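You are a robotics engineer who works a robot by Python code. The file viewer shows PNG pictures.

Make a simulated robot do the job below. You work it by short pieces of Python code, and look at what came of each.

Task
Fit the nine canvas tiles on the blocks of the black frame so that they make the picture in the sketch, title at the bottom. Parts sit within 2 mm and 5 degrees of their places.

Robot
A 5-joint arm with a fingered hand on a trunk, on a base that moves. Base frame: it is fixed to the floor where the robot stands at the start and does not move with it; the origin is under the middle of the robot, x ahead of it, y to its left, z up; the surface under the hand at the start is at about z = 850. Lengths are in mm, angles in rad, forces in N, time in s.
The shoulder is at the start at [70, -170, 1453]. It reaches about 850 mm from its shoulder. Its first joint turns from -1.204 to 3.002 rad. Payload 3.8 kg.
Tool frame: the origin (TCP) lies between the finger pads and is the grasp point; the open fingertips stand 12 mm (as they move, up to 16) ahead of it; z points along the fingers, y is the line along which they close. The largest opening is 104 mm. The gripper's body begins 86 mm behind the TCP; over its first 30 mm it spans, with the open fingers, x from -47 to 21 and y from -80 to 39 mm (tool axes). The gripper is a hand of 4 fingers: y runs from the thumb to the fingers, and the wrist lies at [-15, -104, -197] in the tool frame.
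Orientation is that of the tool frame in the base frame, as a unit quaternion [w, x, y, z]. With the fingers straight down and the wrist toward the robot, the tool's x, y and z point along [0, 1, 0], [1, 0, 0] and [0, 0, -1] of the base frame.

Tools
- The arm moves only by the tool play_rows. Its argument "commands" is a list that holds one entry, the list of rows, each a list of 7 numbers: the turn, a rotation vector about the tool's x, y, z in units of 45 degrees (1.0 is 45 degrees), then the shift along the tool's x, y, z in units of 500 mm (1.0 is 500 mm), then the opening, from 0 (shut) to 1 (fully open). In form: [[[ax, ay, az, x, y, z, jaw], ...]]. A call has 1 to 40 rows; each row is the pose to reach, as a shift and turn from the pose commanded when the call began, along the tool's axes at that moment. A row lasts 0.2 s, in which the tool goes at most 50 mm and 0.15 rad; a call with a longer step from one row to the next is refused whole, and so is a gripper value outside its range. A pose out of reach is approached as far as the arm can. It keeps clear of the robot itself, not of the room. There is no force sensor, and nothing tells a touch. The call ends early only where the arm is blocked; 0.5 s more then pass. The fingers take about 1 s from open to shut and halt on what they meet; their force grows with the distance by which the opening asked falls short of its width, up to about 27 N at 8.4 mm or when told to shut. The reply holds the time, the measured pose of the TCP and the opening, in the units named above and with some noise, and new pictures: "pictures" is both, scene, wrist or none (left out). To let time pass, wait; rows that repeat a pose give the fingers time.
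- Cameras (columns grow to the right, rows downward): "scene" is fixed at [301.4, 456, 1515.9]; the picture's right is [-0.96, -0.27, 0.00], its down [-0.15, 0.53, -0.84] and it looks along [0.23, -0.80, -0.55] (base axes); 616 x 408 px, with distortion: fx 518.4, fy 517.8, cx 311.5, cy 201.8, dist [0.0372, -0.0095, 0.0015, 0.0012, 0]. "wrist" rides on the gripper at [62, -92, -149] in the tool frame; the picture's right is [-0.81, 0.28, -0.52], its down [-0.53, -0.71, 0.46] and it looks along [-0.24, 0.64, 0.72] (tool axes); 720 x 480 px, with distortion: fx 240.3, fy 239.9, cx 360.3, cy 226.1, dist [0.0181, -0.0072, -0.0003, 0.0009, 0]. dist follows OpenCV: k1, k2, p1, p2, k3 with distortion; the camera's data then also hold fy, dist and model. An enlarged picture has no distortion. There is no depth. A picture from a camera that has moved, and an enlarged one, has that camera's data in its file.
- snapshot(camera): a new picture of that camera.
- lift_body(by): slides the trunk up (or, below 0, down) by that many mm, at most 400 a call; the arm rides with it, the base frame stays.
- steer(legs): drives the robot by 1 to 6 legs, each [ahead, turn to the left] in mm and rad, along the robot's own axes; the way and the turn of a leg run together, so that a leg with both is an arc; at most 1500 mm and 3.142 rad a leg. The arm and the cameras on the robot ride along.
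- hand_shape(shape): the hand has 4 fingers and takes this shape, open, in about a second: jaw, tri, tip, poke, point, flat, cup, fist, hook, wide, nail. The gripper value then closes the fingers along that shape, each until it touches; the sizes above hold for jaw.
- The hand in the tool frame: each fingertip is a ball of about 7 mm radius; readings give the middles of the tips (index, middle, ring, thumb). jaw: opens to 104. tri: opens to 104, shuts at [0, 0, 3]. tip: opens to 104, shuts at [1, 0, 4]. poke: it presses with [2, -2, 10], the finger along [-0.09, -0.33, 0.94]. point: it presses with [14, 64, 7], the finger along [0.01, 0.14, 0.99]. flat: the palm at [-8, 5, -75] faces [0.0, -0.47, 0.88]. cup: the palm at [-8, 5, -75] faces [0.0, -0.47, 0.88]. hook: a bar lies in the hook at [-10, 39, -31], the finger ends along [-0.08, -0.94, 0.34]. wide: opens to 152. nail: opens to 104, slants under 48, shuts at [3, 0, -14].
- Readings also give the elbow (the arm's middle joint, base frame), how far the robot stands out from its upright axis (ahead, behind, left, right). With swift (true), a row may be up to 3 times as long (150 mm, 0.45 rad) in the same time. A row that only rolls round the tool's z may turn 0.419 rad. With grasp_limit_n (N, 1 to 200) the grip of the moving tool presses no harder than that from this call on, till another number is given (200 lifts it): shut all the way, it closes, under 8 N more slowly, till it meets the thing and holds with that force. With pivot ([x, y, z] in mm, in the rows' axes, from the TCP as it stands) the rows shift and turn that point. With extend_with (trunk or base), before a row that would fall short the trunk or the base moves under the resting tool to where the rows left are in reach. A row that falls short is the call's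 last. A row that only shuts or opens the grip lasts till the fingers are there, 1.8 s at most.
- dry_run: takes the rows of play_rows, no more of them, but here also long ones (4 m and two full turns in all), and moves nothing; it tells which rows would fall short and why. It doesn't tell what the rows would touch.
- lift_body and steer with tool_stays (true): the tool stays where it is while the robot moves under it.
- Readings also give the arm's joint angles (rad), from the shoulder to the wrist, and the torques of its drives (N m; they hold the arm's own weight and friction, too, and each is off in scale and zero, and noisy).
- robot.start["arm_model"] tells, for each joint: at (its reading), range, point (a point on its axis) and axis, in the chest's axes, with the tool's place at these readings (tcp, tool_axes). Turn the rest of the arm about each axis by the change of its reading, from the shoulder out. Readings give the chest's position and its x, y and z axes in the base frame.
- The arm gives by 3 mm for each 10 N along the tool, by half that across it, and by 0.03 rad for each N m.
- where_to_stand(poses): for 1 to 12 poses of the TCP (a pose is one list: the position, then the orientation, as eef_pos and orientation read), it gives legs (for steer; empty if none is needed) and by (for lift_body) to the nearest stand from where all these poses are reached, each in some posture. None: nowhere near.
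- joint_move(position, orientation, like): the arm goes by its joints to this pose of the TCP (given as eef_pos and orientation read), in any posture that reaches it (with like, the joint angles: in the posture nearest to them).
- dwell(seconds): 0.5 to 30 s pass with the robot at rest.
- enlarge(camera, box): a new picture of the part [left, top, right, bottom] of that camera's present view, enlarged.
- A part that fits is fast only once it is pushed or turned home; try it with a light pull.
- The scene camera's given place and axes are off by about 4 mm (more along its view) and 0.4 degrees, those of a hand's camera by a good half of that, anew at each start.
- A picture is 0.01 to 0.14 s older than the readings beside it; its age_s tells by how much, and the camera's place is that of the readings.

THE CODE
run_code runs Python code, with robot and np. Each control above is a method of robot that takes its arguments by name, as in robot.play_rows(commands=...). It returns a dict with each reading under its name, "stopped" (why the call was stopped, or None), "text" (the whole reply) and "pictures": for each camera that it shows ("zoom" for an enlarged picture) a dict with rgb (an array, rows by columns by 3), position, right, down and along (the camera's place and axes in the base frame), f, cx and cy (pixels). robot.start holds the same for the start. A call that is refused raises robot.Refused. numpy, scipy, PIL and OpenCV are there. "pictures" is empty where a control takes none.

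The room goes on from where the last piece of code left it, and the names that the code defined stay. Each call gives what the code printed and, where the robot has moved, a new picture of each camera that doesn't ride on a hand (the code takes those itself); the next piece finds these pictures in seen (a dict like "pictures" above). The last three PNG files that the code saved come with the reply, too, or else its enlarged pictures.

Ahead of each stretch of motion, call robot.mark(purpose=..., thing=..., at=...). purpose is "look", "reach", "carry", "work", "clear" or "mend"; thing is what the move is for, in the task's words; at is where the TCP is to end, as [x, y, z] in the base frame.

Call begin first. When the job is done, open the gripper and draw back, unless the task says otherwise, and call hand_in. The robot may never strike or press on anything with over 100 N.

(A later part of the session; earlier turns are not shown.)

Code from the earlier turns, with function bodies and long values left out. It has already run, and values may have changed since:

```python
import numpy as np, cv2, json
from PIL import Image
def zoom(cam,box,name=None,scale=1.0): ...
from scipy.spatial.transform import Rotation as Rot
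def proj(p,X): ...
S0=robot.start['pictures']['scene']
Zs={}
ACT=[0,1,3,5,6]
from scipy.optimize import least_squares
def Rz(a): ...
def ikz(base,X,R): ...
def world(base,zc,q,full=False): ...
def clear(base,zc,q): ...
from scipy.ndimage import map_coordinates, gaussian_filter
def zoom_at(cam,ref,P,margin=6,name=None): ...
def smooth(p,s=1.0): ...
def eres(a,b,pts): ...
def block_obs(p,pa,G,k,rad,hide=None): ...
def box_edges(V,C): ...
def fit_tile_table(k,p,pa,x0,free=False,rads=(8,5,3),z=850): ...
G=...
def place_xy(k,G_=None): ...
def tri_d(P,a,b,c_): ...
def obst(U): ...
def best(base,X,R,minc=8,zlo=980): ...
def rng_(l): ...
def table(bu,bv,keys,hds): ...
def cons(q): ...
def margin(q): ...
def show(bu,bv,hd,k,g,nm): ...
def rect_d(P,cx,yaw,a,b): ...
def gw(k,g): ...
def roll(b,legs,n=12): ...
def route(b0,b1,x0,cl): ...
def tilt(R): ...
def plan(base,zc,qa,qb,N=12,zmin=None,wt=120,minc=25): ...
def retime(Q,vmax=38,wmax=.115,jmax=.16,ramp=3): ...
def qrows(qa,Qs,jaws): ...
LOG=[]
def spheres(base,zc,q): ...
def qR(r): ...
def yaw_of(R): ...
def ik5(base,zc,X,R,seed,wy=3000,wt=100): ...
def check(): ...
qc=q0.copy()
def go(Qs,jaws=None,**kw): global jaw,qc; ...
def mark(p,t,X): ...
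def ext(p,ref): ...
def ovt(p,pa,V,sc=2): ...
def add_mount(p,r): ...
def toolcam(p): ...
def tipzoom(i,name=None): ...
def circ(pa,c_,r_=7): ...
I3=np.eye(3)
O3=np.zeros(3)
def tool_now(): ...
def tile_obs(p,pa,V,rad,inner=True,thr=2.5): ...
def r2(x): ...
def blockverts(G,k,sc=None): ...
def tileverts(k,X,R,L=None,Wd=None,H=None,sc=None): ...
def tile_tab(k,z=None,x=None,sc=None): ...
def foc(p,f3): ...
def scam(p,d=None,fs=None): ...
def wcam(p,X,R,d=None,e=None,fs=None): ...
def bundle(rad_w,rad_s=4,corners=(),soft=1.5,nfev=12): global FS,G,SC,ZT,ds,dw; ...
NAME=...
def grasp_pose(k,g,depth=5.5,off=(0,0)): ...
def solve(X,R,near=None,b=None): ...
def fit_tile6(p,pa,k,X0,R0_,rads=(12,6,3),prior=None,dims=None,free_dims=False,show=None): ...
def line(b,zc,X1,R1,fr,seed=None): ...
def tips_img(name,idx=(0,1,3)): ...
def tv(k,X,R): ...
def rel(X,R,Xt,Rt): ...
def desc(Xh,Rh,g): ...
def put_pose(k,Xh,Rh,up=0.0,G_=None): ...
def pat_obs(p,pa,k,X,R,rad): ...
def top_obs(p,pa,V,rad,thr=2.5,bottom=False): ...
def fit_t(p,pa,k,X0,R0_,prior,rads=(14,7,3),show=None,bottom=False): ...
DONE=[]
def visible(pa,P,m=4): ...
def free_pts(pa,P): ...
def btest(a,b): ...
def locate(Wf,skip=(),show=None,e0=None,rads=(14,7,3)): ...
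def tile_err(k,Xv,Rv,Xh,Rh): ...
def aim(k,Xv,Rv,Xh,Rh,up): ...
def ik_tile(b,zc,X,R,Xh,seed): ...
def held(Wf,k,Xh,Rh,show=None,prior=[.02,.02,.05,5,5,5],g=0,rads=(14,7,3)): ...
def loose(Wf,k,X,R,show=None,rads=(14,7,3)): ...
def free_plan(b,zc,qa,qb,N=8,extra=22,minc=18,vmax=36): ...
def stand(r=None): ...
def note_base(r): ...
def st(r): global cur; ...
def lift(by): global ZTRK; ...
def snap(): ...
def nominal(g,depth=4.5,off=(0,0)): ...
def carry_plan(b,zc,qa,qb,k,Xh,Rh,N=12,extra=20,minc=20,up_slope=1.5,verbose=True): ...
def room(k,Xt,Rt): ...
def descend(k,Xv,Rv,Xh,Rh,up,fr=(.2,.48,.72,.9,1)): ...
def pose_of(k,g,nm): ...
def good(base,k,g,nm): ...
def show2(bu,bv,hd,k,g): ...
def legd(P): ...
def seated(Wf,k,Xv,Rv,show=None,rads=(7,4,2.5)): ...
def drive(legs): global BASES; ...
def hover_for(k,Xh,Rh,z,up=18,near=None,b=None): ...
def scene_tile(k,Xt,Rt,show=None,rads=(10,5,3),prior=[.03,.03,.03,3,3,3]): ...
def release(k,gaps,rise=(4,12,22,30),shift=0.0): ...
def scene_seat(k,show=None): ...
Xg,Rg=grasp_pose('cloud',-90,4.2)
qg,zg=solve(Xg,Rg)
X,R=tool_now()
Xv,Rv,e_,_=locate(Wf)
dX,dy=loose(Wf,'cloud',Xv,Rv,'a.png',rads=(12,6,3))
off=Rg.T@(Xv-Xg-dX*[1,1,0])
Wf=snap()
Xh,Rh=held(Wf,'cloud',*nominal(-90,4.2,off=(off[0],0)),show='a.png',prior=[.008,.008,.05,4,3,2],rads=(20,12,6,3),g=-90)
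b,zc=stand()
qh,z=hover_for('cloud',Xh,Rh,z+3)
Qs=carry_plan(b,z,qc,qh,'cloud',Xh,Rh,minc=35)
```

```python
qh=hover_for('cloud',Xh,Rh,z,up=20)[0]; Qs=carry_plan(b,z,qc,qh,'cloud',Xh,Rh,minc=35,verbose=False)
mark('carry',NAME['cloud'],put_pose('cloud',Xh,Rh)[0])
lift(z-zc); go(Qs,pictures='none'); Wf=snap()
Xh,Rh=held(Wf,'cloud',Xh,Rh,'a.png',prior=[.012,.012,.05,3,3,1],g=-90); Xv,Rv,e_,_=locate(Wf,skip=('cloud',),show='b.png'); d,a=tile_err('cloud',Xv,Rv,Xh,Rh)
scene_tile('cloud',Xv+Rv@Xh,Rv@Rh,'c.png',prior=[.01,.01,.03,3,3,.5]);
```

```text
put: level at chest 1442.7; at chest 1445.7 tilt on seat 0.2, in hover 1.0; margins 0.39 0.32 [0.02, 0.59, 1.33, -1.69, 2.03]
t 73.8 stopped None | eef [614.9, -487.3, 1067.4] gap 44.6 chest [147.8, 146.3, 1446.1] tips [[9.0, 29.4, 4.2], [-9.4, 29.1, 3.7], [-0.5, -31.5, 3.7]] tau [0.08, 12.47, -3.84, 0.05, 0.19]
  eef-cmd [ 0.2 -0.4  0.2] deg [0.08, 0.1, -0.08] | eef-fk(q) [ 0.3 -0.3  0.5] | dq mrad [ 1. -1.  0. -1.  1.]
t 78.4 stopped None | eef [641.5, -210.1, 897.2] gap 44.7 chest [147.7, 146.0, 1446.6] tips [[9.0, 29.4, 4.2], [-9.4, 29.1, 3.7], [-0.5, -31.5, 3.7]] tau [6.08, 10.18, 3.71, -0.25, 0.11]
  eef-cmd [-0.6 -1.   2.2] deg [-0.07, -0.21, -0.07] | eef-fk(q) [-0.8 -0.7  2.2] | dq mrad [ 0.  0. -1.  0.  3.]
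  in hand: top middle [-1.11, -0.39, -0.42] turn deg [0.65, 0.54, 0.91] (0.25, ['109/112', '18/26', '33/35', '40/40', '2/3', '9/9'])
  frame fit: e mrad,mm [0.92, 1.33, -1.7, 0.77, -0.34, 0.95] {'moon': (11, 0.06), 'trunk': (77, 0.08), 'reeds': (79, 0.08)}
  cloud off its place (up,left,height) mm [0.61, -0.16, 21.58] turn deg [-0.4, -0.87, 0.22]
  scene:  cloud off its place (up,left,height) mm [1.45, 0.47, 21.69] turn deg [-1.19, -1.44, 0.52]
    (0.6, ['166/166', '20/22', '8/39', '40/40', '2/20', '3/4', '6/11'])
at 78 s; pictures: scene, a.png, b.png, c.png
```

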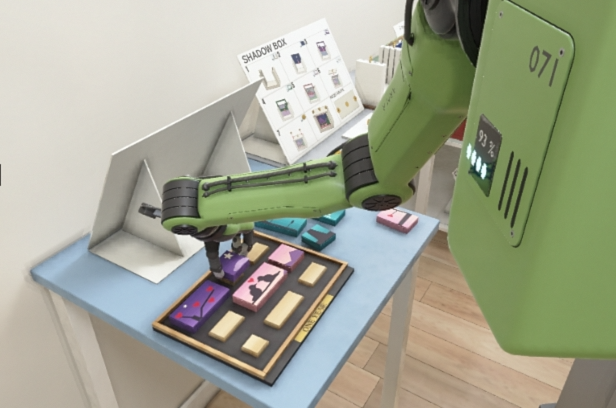

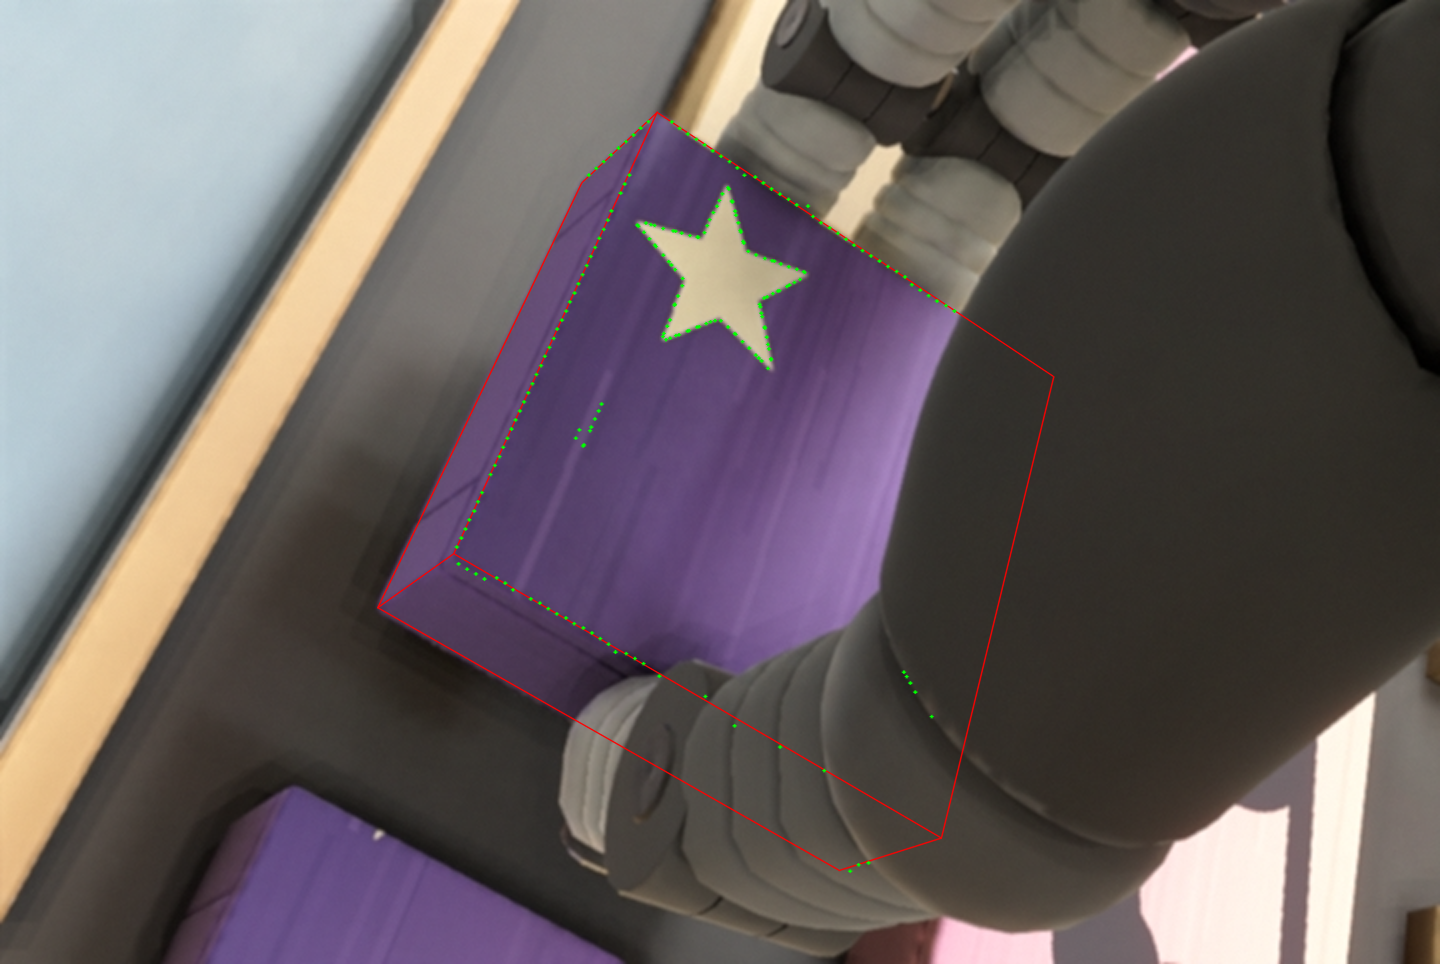

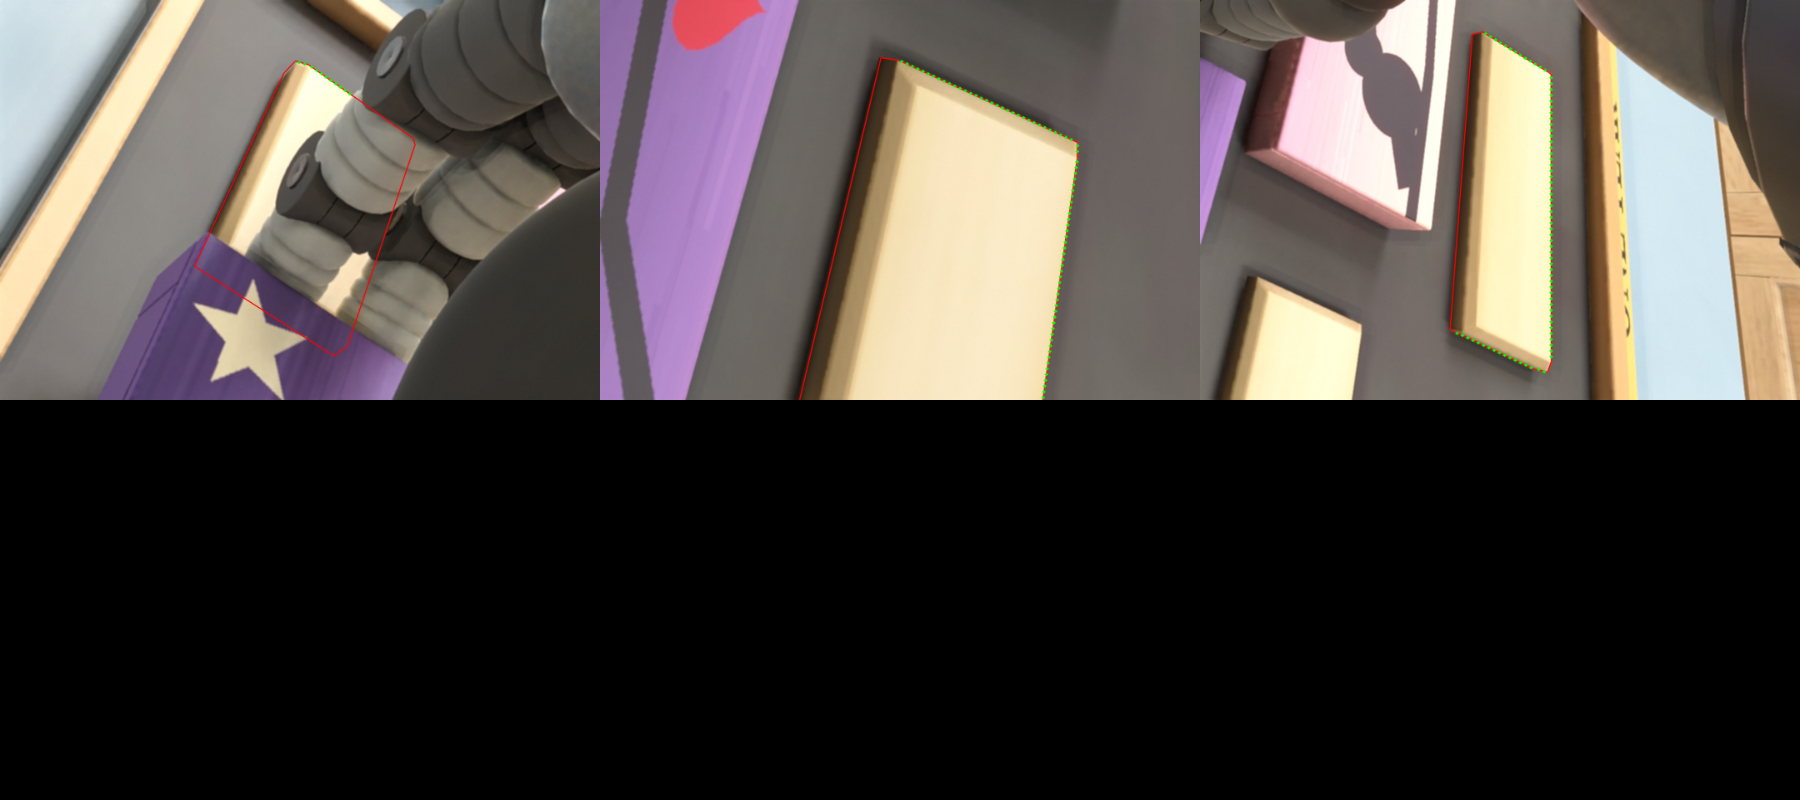

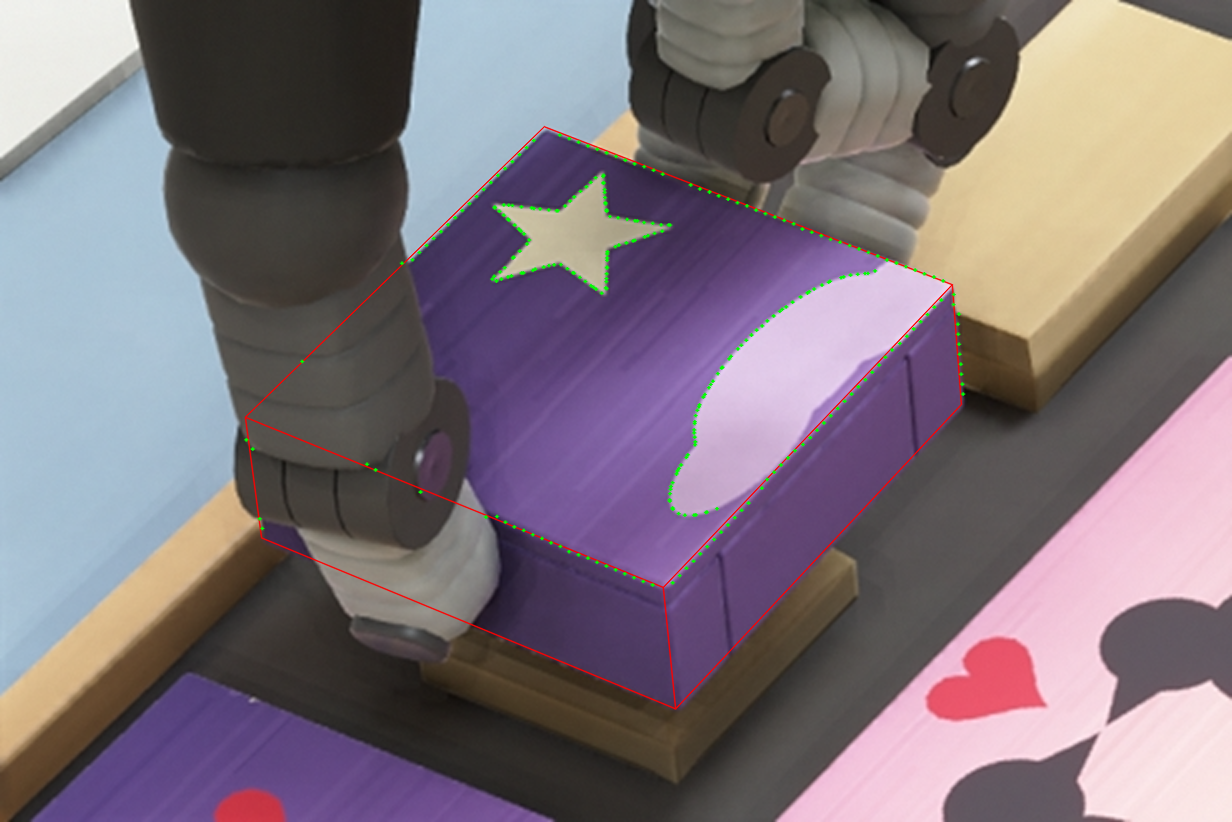

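```python
def rim_edges(G_):
    Rf=Rz(np.radians(G_[2])); Fo=np.array([G_[0],G_[1],G_[3]]); E=[]
    for a,b in [((111,140,8),(111,-140,8)),((104,-148,8),(-104,-148,8)),((-125.5,-140,0),(-125.5,140,0)),((-104,148,0),(104,148,0)),((-104,135,8),(-104,-135,8)),((-98,141,8),(98,141,8)),((-120,148,-8.5),(104,148,-8.5)),((-125.5,-140,-8.5),(-125.5,140,-8.5))]:
        E.append(np.array([a,b])@Rf.T+Fo)
    return E
def rim_offsets(p):
    pa=scam(p); out=[]
    for E in rim_edges(G):
        px=proj(pa,E); t=(px[1]-px[0]); L=np.linalg.norm(t); t/=L; n=np.array([t[1],-t[0]])
        s=np.arange(4,L-4,4); o=np.arange(-5,5.01,.25); P=px[0]+s[:,None,None]*t+o[None,:,None]*n
        out.append((s/L,np.stack([map_coordinates(smooth(p,.8)[...,c_],[P[...,1],P[...,0]],order=1,mode='nearest') for c_ in range(3)],-1),E,n))
    return out
RIM0=rim_offsets(Zs['f'])
def scene_frame(show=None):
    p=zoom('scene',[148,222,360,388],show,2); A=[];y=[]; pa=scam(p)
    for (s,I0,E,n),(_,I1,_,_) in zip(RIM0,rim_offsets(p)):
        g0=np.diff(I0,axis=1); g1=np.diff(I1,axis=1); m=g0.shape[1]
        for i in range(len(s)):
            c_=[(g0[i,8:m-8]*g1[i,8+d:m-8+d]).sum()/np.sqrt((g0[i,8:m-8]**2).sum()*(g1[i,8+d:m-8+d]**2).sum()+1e-9) for d in range(-8,9)]
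            j=int(np.argmax(c_))
            if c_[j]<.95 or j in(0,16): continue
            dd=(j-8+.5*(c_[j-1]-c_[j+1])/(c_[j-1]-2*c_[j]+c_[j+1]))*.25
            P=E[0]+(E[1]-E[0])*s[i]; r_=P-[G[0],G[1],P[2]]; p0=proj(pa,P)[0]
            A.append([(proj(pa,P+v)[0]-p0)@n for v in ([1,0,0],[0,1,0],np.cross([0,0,np.radians(1)],r_))]); y.append(dd)
    A=np.array(A);y=np.array(y); x=least_squares(lambda x:A@x-y,np.zeros(3),loss='cauchy',f_scale=.15).x
    print('  frame moved since the start by (up,left) mm',np.round(Rz(np.radians(G[2]))[:2,:2].T@x[:2],2).tolist(),'deg',round(x[2],3),len(y)); return x
scene_frame()
for k in ('trunk','root','reeds','refl'):
    p=zoom_at('scene',scam(S0),blockverts(G,k),10); pa=scam(p); o=block_obs(p,pa,G,k,6)
    f=lambda x:np.concatenate([eres(px[i],px[j],pts) for px in [proj(pa,blockverts(G,k)+Rz(np.radians(G[2]))@[x[0],x[1],0])] for i,j,pts in o])
    print(k,np.round(least_squares(f,[0,0],loss='cauchy').x,2).tolist())
```

```text
frame moved since the start by (up,left) mm [0.27, 0.43] deg 0.039 511
trunk [0.29, 0.5]
root [0.13, 0.45]
reeds [0.26, 0.34]
refl [0.35, 0.23]
at 78 s; pictures: 327_zoom.png, 328_zoom.png, 329_zoom.png
```

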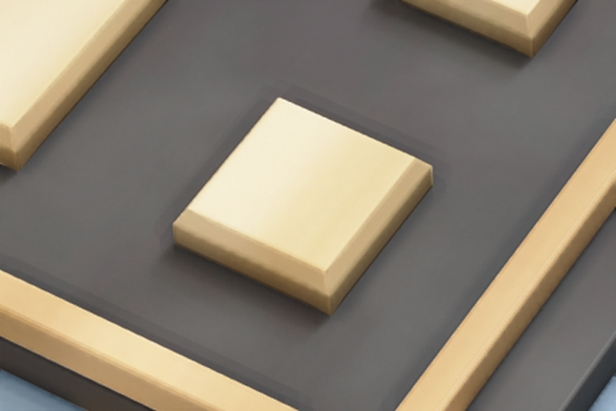

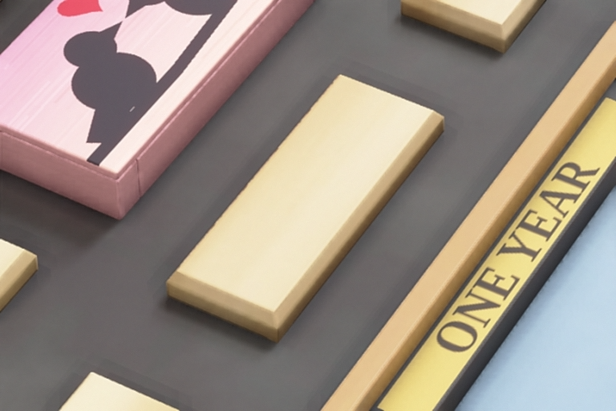

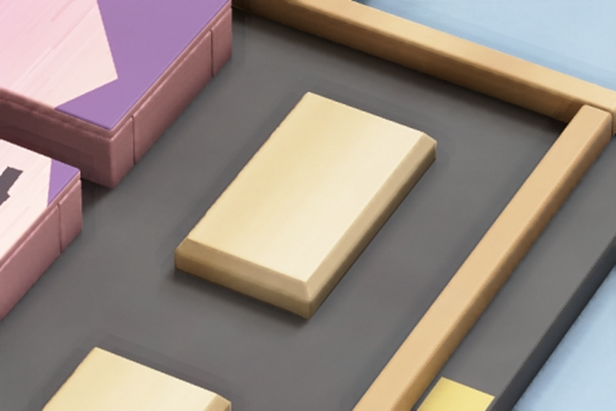

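```python
G0=G.copy()
def rim_offsets(p):
    pa=scam(p); out=[]
    for E in rim_edges(G0):
        px=proj(pa,E); t=(px[1]-px[0]); L=np.linalg.norm(t); t/=L; n=np.array([t[1],-t[0]])
        s=np.arange(4,L-4,4); o=np.arange(-5,5.01,.25); P=px[0]+s[:,None,None]*t+o[None,:,None]*n
        out.append((s/L,np.stack([map_coordinates(smooth(p,.8)[...,c_],[P[...,1],P[...,0]],order=1,mode='nearest') for c_ in range(3)],-1),E,n))
    return out
def update_frame(show=None):
    global G
    x=scene_frame(show); G=G0.copy(); G[:3]+=x
update_frame()
Xv,Rv,e_,_=locate(Wf,skip=('cloud',)); d,a=tile_err('cloud',Xv,Rv,Xh,Rh)
Rf=Rz(np.radians(G[2]))
descend('cloud',Xv+Rf@[.15,.08+.7,0],Rv,Xh,Rh,5.8,fr=(.25,.6,.87,1)); Wf=snap()
Xh,Rh=held(Wf,'cloud',Xh,Rh,'a.png',prior=[.012,.012,.05,3,3,1],g=-90); Xv,Rv,e_,_=locate(Wf,skip=('cloud',),e0=e_); d,a=tile_err('cloud',Xv,Rv,Xh,Rh)
scene_tile('cloud',Xv+Rv@Xh,Rv@Rh,'c.png',prior=[.01,.01,.03,3,3,.5]); update_frame()
```

```text
frame moved since the start by (up,left) mm [0.27, 0.43] deg 0.039 511
  frame fit: e mrad,mm [0.79, 1.31, -0.98, 1.16, 0.08, 0.95] {'moon': (11, 0.02), 'trunk': (78, 0.06), 'reeds': (79, 0.09)}
  cloud off its place (up,left,height) mm [0.62, -0.15, 21.58] turn deg [-0.41, -0.87, 0.22]
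  tile tilt on the way down [0.3, 0.0, 0.3, 0.4]
t 79.7 stopped None | eef [642.0, -209.8, 881.1] gap 44.7 chest [147.7, 145.9, 1446.6] tips [[9.0, 29.4, 4.2], [-9.4, 29.1, 3.7], [-0.5, -31.5, 3.7]] tau [5.34, 10.54, 4.32, -0.34, 0.17]
  eef-cmd [0.6 0.  1.9] deg [0.06, -0.13, -0.33] | eef-fk(q) [-0.6  0.1  1.9] | dq mrad [ 5. -1. -6.  0.  4.]
  in hand: top middle [-1.1, -0.39, -0.34] turn deg [0.63, 0.83, 0.83] (0.29, ['110/112', '21/26', '27/29', '29/42', '9/9'])
  frame fit: e mrad,mm [0.33, 1.83, -2.13, 0.46, -0.53, 1.1] {'moon': (9, 0.03), 'trunk': (78, 0.05), 'reeds': (78, 0.16)}
  cloud off its place (up,left,height) mm [0.33, -0.64, 5.75] turn deg [0.43, -0.18, -0.23]
  scene:  cloud off its place (up,left,height) mm [0.39, -0.24, 5.88] turn deg [-0.47, -0.6, 0.03]
    (0.58, ['163/166', '18/22', '9/41', '39/42', '11/15', '0/4', '9/11'])
  frame moved since the start by (up,left) mm [0.27, 0.43] deg 0.04 521
at 80 s; pictures: scene, a.png, c.png
```

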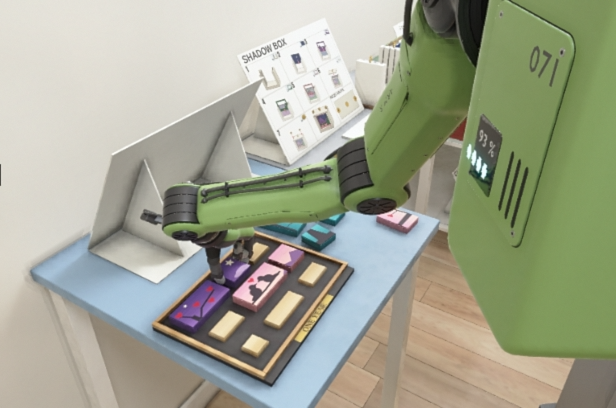

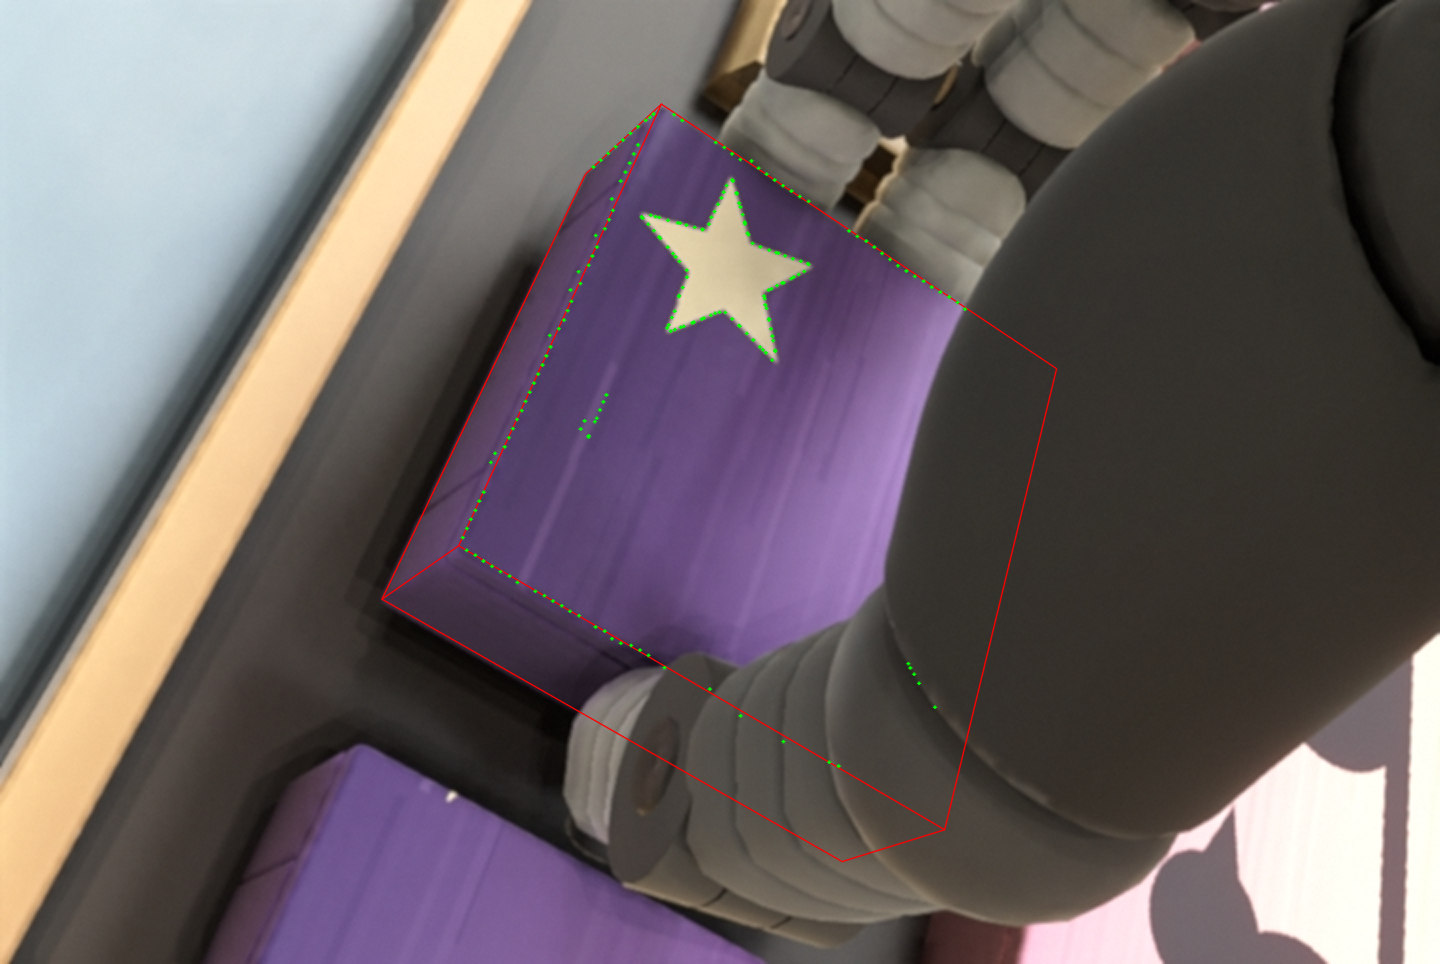

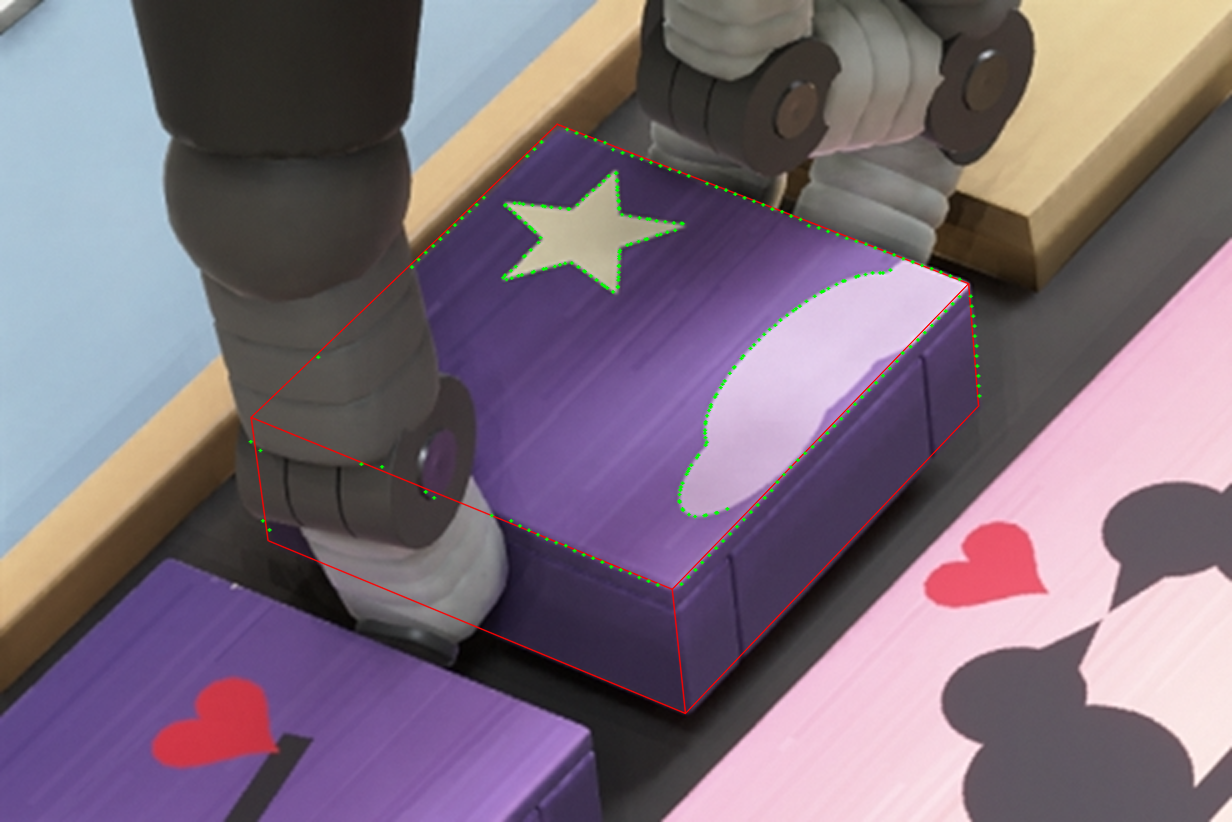

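```python
release('cloud',[53.5,53.5,57,62,64],rise=(4,11,19,25),shift=.6); Wf=snap()
update_frame()
Xv,Rv,e_,_=locate(Wf,e0=e_); seated(Wf,'cloud',Xv,Rv,'a.png')
for k in DONE: scene_seat(k,'c.png' if k=='cloud' else None)
b,zc=stand()
def show3(b,k,g):
    s=f'{k:6s}{g:4d} hd {np.degrees(b[2]):.1f} '
    for nm in ('pick','put'):
        s+='| '
        for q,zc in ikz(b,*pose_of(k,g,nm)):
            if 1000<zc<1560 and clear(b,zc,q)>5: s+=f"{np.round(q[ACT],2).tolist()} z{zc:.0f} m{margin(q):.2f} {np.round(cons(q),1).tolist()} "
    print(s)
for k,g in (('refl',-90),('reeds',0),('root',0),('moon',90),('trunk',-90)):
    for hd in (9,10.5,12,13.5): show3(np.r_[b[:2],np.radians(hd)],k,g)
```

```text
tilt rising [0.7, 0.9, 1.2, 1.6, 2.0] margin 0.28
t 81.8 stopped None | eef [641.5, -211.3, 904.5] gap 64.2 chest [147.7, 146.1, 1446.6] tips [[9.1, 38.5, 3.7], [-9.0, 39.4, 5.1], [-0.1, -40.4, 2.7]] tau [5.4, 10.95, 4.22, -0.43, 0.2]
  eef-cmd [ 0.3 -0.9  0.3] deg [-0.1, -0.11, -0.21] | eef-fk(q) [-0.1  0.   0.7] | dq mrad [ 2.  0. -6.  1.  4.]
  frame moved since the start by (up,left) mm [0.27, 0.45] deg 0.041 522
  frame fit: e mrad,mm [3.87, 1.02, -1.26, 1.63, 0.19, 1.12] {'moon': (19, 0.06), 'trunk': (79, 0.08), 'reeds': (78, 0.15)}
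  cloud off its place (up,left,height) mm [0.19, -0.69, -0.27] turn deg [0.31, 0.75, -0.65]
    (0.29, ['144/156', '29/33', '24/29', '46/46', '24/33', '8/8'])
  scene:  branch off its place (up,left,height) mm [0.92, 0.47, 0.02] turn deg [-1.03, 0.98, -0.26]
    (0.65, ['24/39', '24/38', '26/27', '25/36'])
  scene:  hill off its place (up,left,height) mm [-0.54, 0.81, 0.46] turn deg [0.17, -0.39, -0.62]
    (0.25, ['93/93', '33/45', '0/37', '44/44', '37/37', '9/9', '11/11'])
  scene:  birds off its place (up,left,height) mm [0.02, -0.01, 0.05] turn deg [-0.0, -0.05, -0.58]
    (0.13, ['503/503', '32/32', '53/57', '30/30', '58/58', '7/7', '7/7'])
  scene:  cloud off its place (up,left,height) mm [0.53, -0.51, -0.04] turn deg [-0.03, -0.2, -0.04]
    (0.49, ['169/169', '34/41', '5/41', '42/42', '22/24', '10/11', '10/10'])
refl   -90 hd 9.0 | [-0.92, 1.4, 1.19, 0.14, 1.72] z1336 m0.23 [3.3, 3.6, 0.2, 110.9] | [-0.25, 0.59, 1.74, -1.76, 2.02] z1411 m0.25 [1.0, 0.7, 0.1, 150.5] 
refl   -90 hd 10.5 | [-0.91, 1.36, 1.16, 0.16, 1.7] z1344 m0.24 [3.0, 3.1, 0.2, 109.6] | [-0.27, 0.59, 1.68, -1.7, 2.05] z1430 m0.31 [1.0, 0.7, 0.1, 148.5] 
refl   -90 hd 12.0 | [-0.91, 1.32, 1.12, 0.17, 1.68] z1352 m0.25 [2.7, 2.8, 0.2, 107.9] | [-0.28, 0.58, 1.62, -1.64, 2.08] z1449 m0.37 [0.9, 0.7, 0.1, 145.8] 
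refl   -90 hd 13.5 | [-0.9, 1.28, 1.09, 0.19, 1.66] z1360 m0.26 [2.5, 2.5, 0.2, 106.1] | [-0.29, 0.57, 1.55, -1.58, 2.11] z1466 m0.43 [0.9, 0.7, 0.2, 142.5] 
reeds    0 hd 9.0 | [0.24, 0.67, 0.84, -1.2, 1.66] z1433 m0.80 [1.0, 0.9, 0.1, 78.5] | [-0.97, 1.62, 2.35, -1.0, 1.93] z1279 m0.16 [3.0, 2.7, 0.5, 36.5] 
reeds    0 hd 10.5 | [0.25, 0.67, 0.75, -1.13, 1.67] z1447 m0.71 [1.0, 1.0, 0.1, 70.3] | [-0.41, 0.43, 1.47, -0.5, 0.7] z1528 m0.74 [0.7, 0.1, 0.5, 130.3] [-0.95, 1.5, 2.32, -0.99, 1.83] z1291 m0.19 [3.1, 2.3, 0.5, 36.7] 
reeds    0 hd 12.0 | [0.26, 0.67, 0.65, -1.07, 1.69] z1460 m0.62 [1.1, 1.1, 0.2, 62.0] | [-0.51, 0.53, 1.67, -0.62, 0.82] z1486 m0.64 [0.7, 0.1, 0.4, 137.6] [-0.91, 1.36, 2.28, -0.97, 1.7] z1307 m0.23 [2.4, 1.3, 0.4, 39.8] 
reeds    0 hd 13.5 | [0.27, 0.67, 0.56, -1.0, 1.7] z1471 m0.52 [1.3, 1.3, 0.2, 53.9] | [-0.62, 0.66, 1.86, -0.73, 0.99] z1439 m0.54 [0.8, 0.1, 0.3, 118.5] [-0.86, 1.17, 2.22, -0.94, 1.53] z1332 m0.29 [1.6, 0.5, 0.2, 49.5] 
root     0 hd 9.0 | [-0.92, 1.33, 1.58, -0.35, 1.8] z1367 m0.23 [2.1, 2.3, 0.2, 79.6] | [-0.41, 0.41, 2.21, -1.23, 0.66] z1348 m0.31 [1.0, 0.4, 0.5, 117.2] 
root     0 hd 10.5 | [-0.9, 1.27, 1.54, -0.34, 1.75] z1378 m0.25 [1.8, 1.8, 0.2, 83.9] | [-0.43, 0.45, 2.21, -1.22, 0.72] z1349 m0.30 [1.0, 0.4, 0.5, 112.8] 
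root     0 hd 12.0 | [-0.88, 1.21, 1.49, -0.31, 1.71] z1390 m0.27 [1.6, 1.4, 0.1, 88.7] | [-0.46, 0.49, 2.22, -1.21, 0.78] z1349 m0.29 [1.0, 0.5, 0.4, 107.7] 
root     0 hd 13.5 | [-0.86, 1.15, 1.44, -0.29, 1.67] z1403 m0.30 [1.4, 1.2, 0.1, 93.4] | [-0.5, 0.54, 2.23, -1.21, 0.85] z1347 m0.28 [0.9, 0.5, 0.4, 101.9] 
moon    90 hd 9.0 | [-0.98, 1.66, 0.71, 0.64, 1.97] z1195 m0.17 [3.4, 1.7, 0.5, 145.5] | [-1.0, 1.98, 1.2, 1.03, 0.96] z1214 m0.15 [2.3, 1.7, 0.2, 158.0] 
moon    90 hd 10.5 | [-0.98, 1.62, 0.68, 0.65, 1.96] z1200 m0.17 [3.4, 1.6, 0.5, 148.8] | [-1.02, 1.94, 1.18, 1.02, 0.94] z1225 m0.13 [2.3, 1.7, 0.2, 158.8] 
moon    90 hd 12.0 | [-0.98, 1.59, 0.65, 0.66, 1.95] z1205 m0.18 [3.3, 1.6, 0.5, 148.6] | [-1.04, 1.9, 1.17, 1.02, 0.93] z1236 m0.12 [2.3, 1.8, 0.3, 159.6] 
moon    90 hd 13.5 | [-0.97, 1.56, 0.62, 0.68, 1.93] z1210 m0.18 [3.3, 1.5, 0.5, 145.9] | [-1.05, 1.87, 1.15, 1.02, 0.91] z1245 m0.10 [2.3, 1.9, 0.3, 160.2] 
trunk  -90 hd 9.0 | [-0.78, 0.98, 0.89, 0.32, 1.37] z1441 m0.37 [1.6, 1.6, 0.3, 90.4] | 
trunk  -90 hd 10.5 | [-0.76, 0.95, 0.83, 0.35, 1.35] z1448 m0.39 [1.6, 1.5, 0.3, 86.5] | 
trunk  -90 hd 12.0 | [-0.74, 0.92, 0.77, 0.39, 1.34] z1454 m0.41 [1.6, 1.5, 0.3, 82.4] | 
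trunk  -90 hd 13.5 | [-0.72, 0.89, 0.7, 0.43, 1.33] z1459 m0.43 [1.7, 1.6, 0.3, 78.0] |
at 82 s; pictures: scene, a.png, c.png
```

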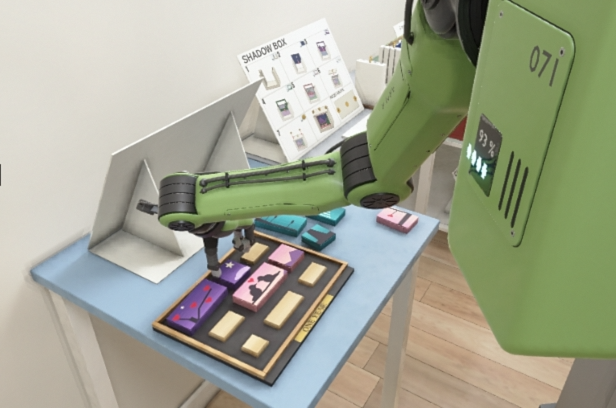

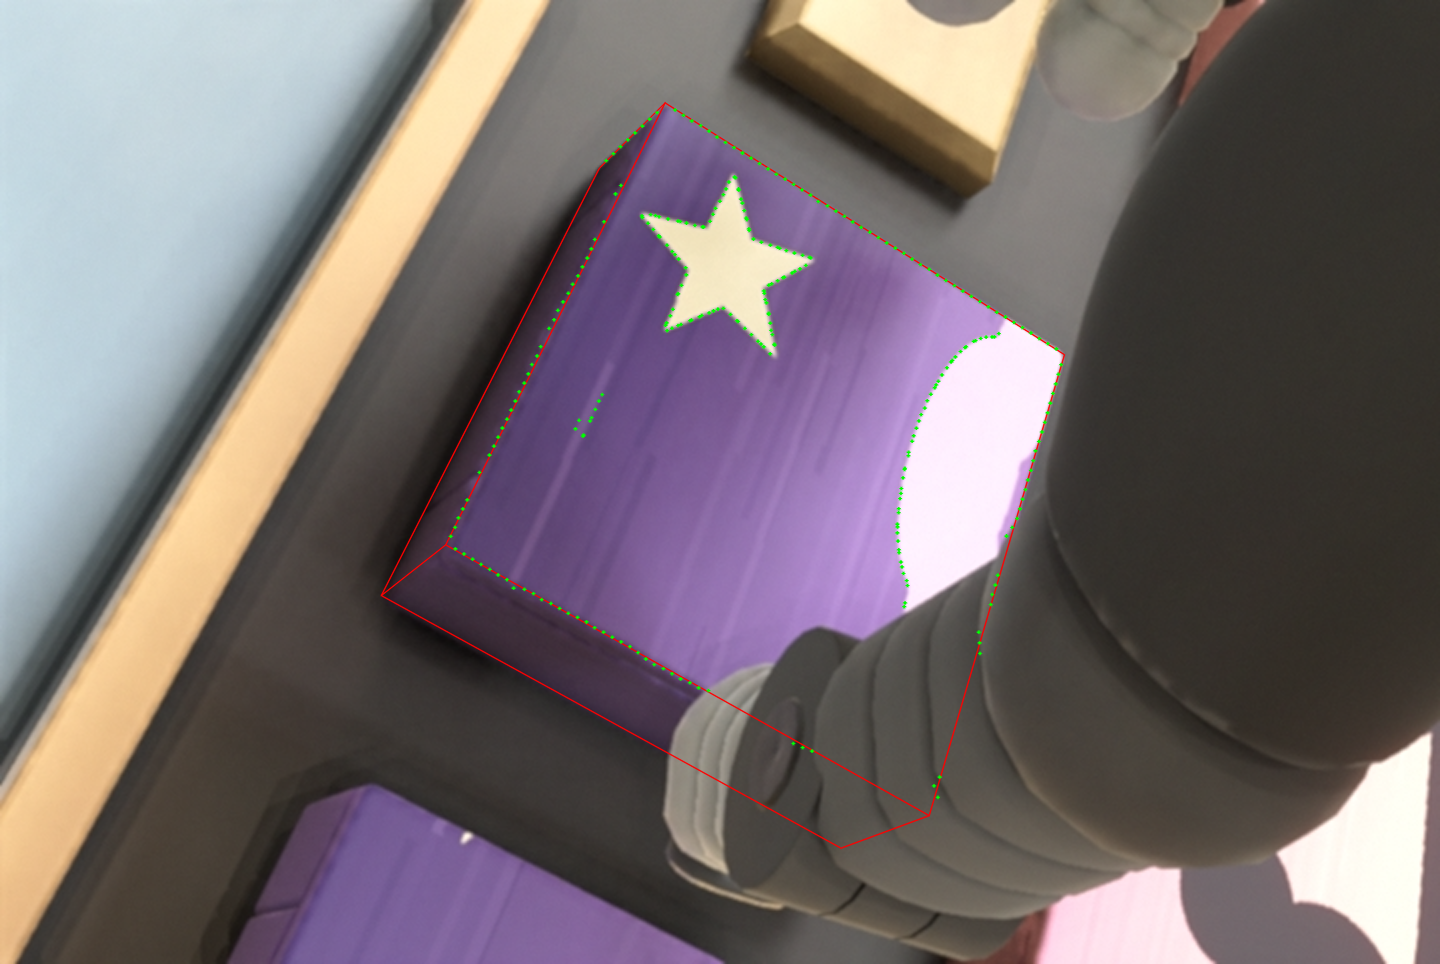

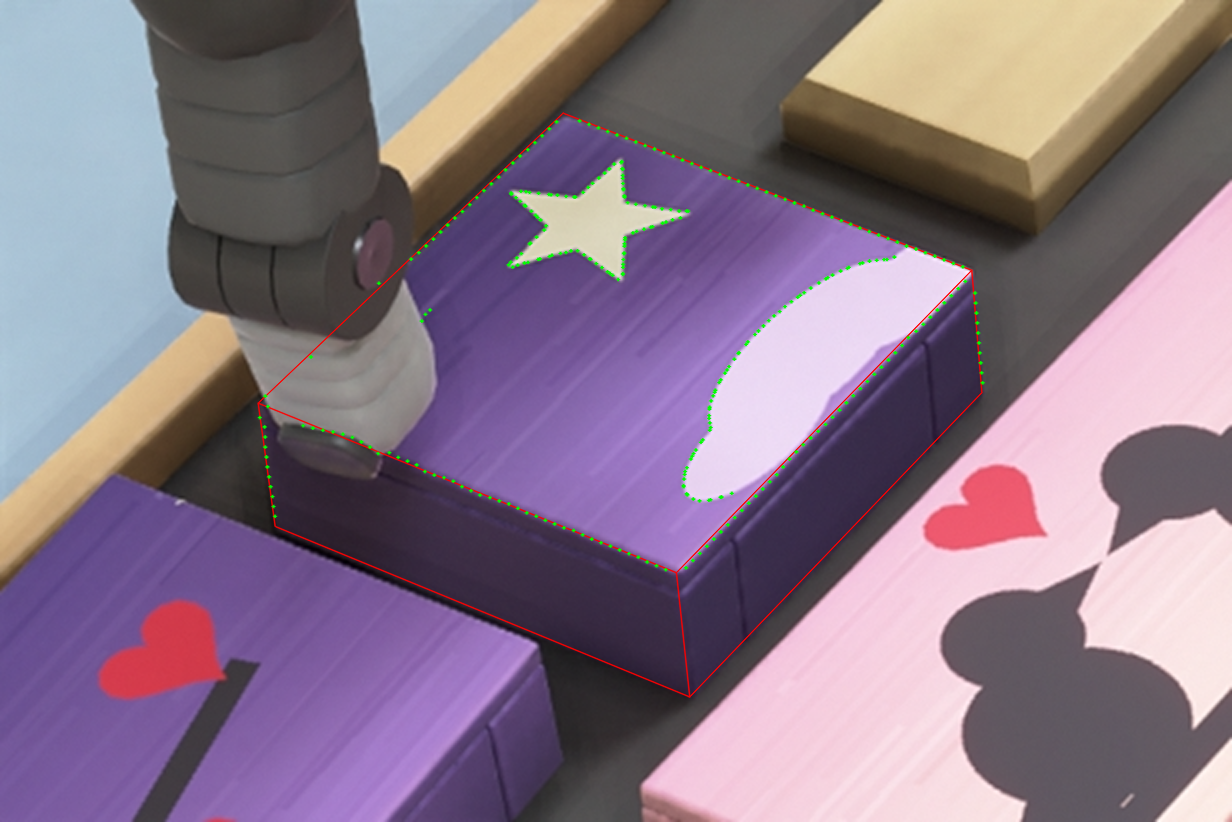

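```python
X0,R0_=place_xy('branch'),Rz(np.radians(G[2]))
p=zoom_at('scene',scam(S0),tv('branch',X0,R0_),12); Image.fromarray(ovt(p,scam(p),tv('branch',X0,R0_))).save('a.png')
Xt,Rt,inf=fit_t(p,scam(p),'branch',X0,R0_,[.15,.15,.15,8,8,6],rads=(40,28,18,10,6,3),show='b.png'); tile_err('branch',O3,I3,Xt,Rt); print(inf)
Image.fromarray(Wf['rgb']).resize((1440,960),Image.LANCZOS).save('c.png')
```

```text
branch off its place (up,left,height) mm [0.18, 4.66, 3.87] turn deg [-4.69, -0.46, 0.53]
(0.13, ['561/561', '0/26', '50/52', '24/24', '47/50', '0/5', '5/5'])
at 82 s; pictures: a.png, b.png, c.png
```

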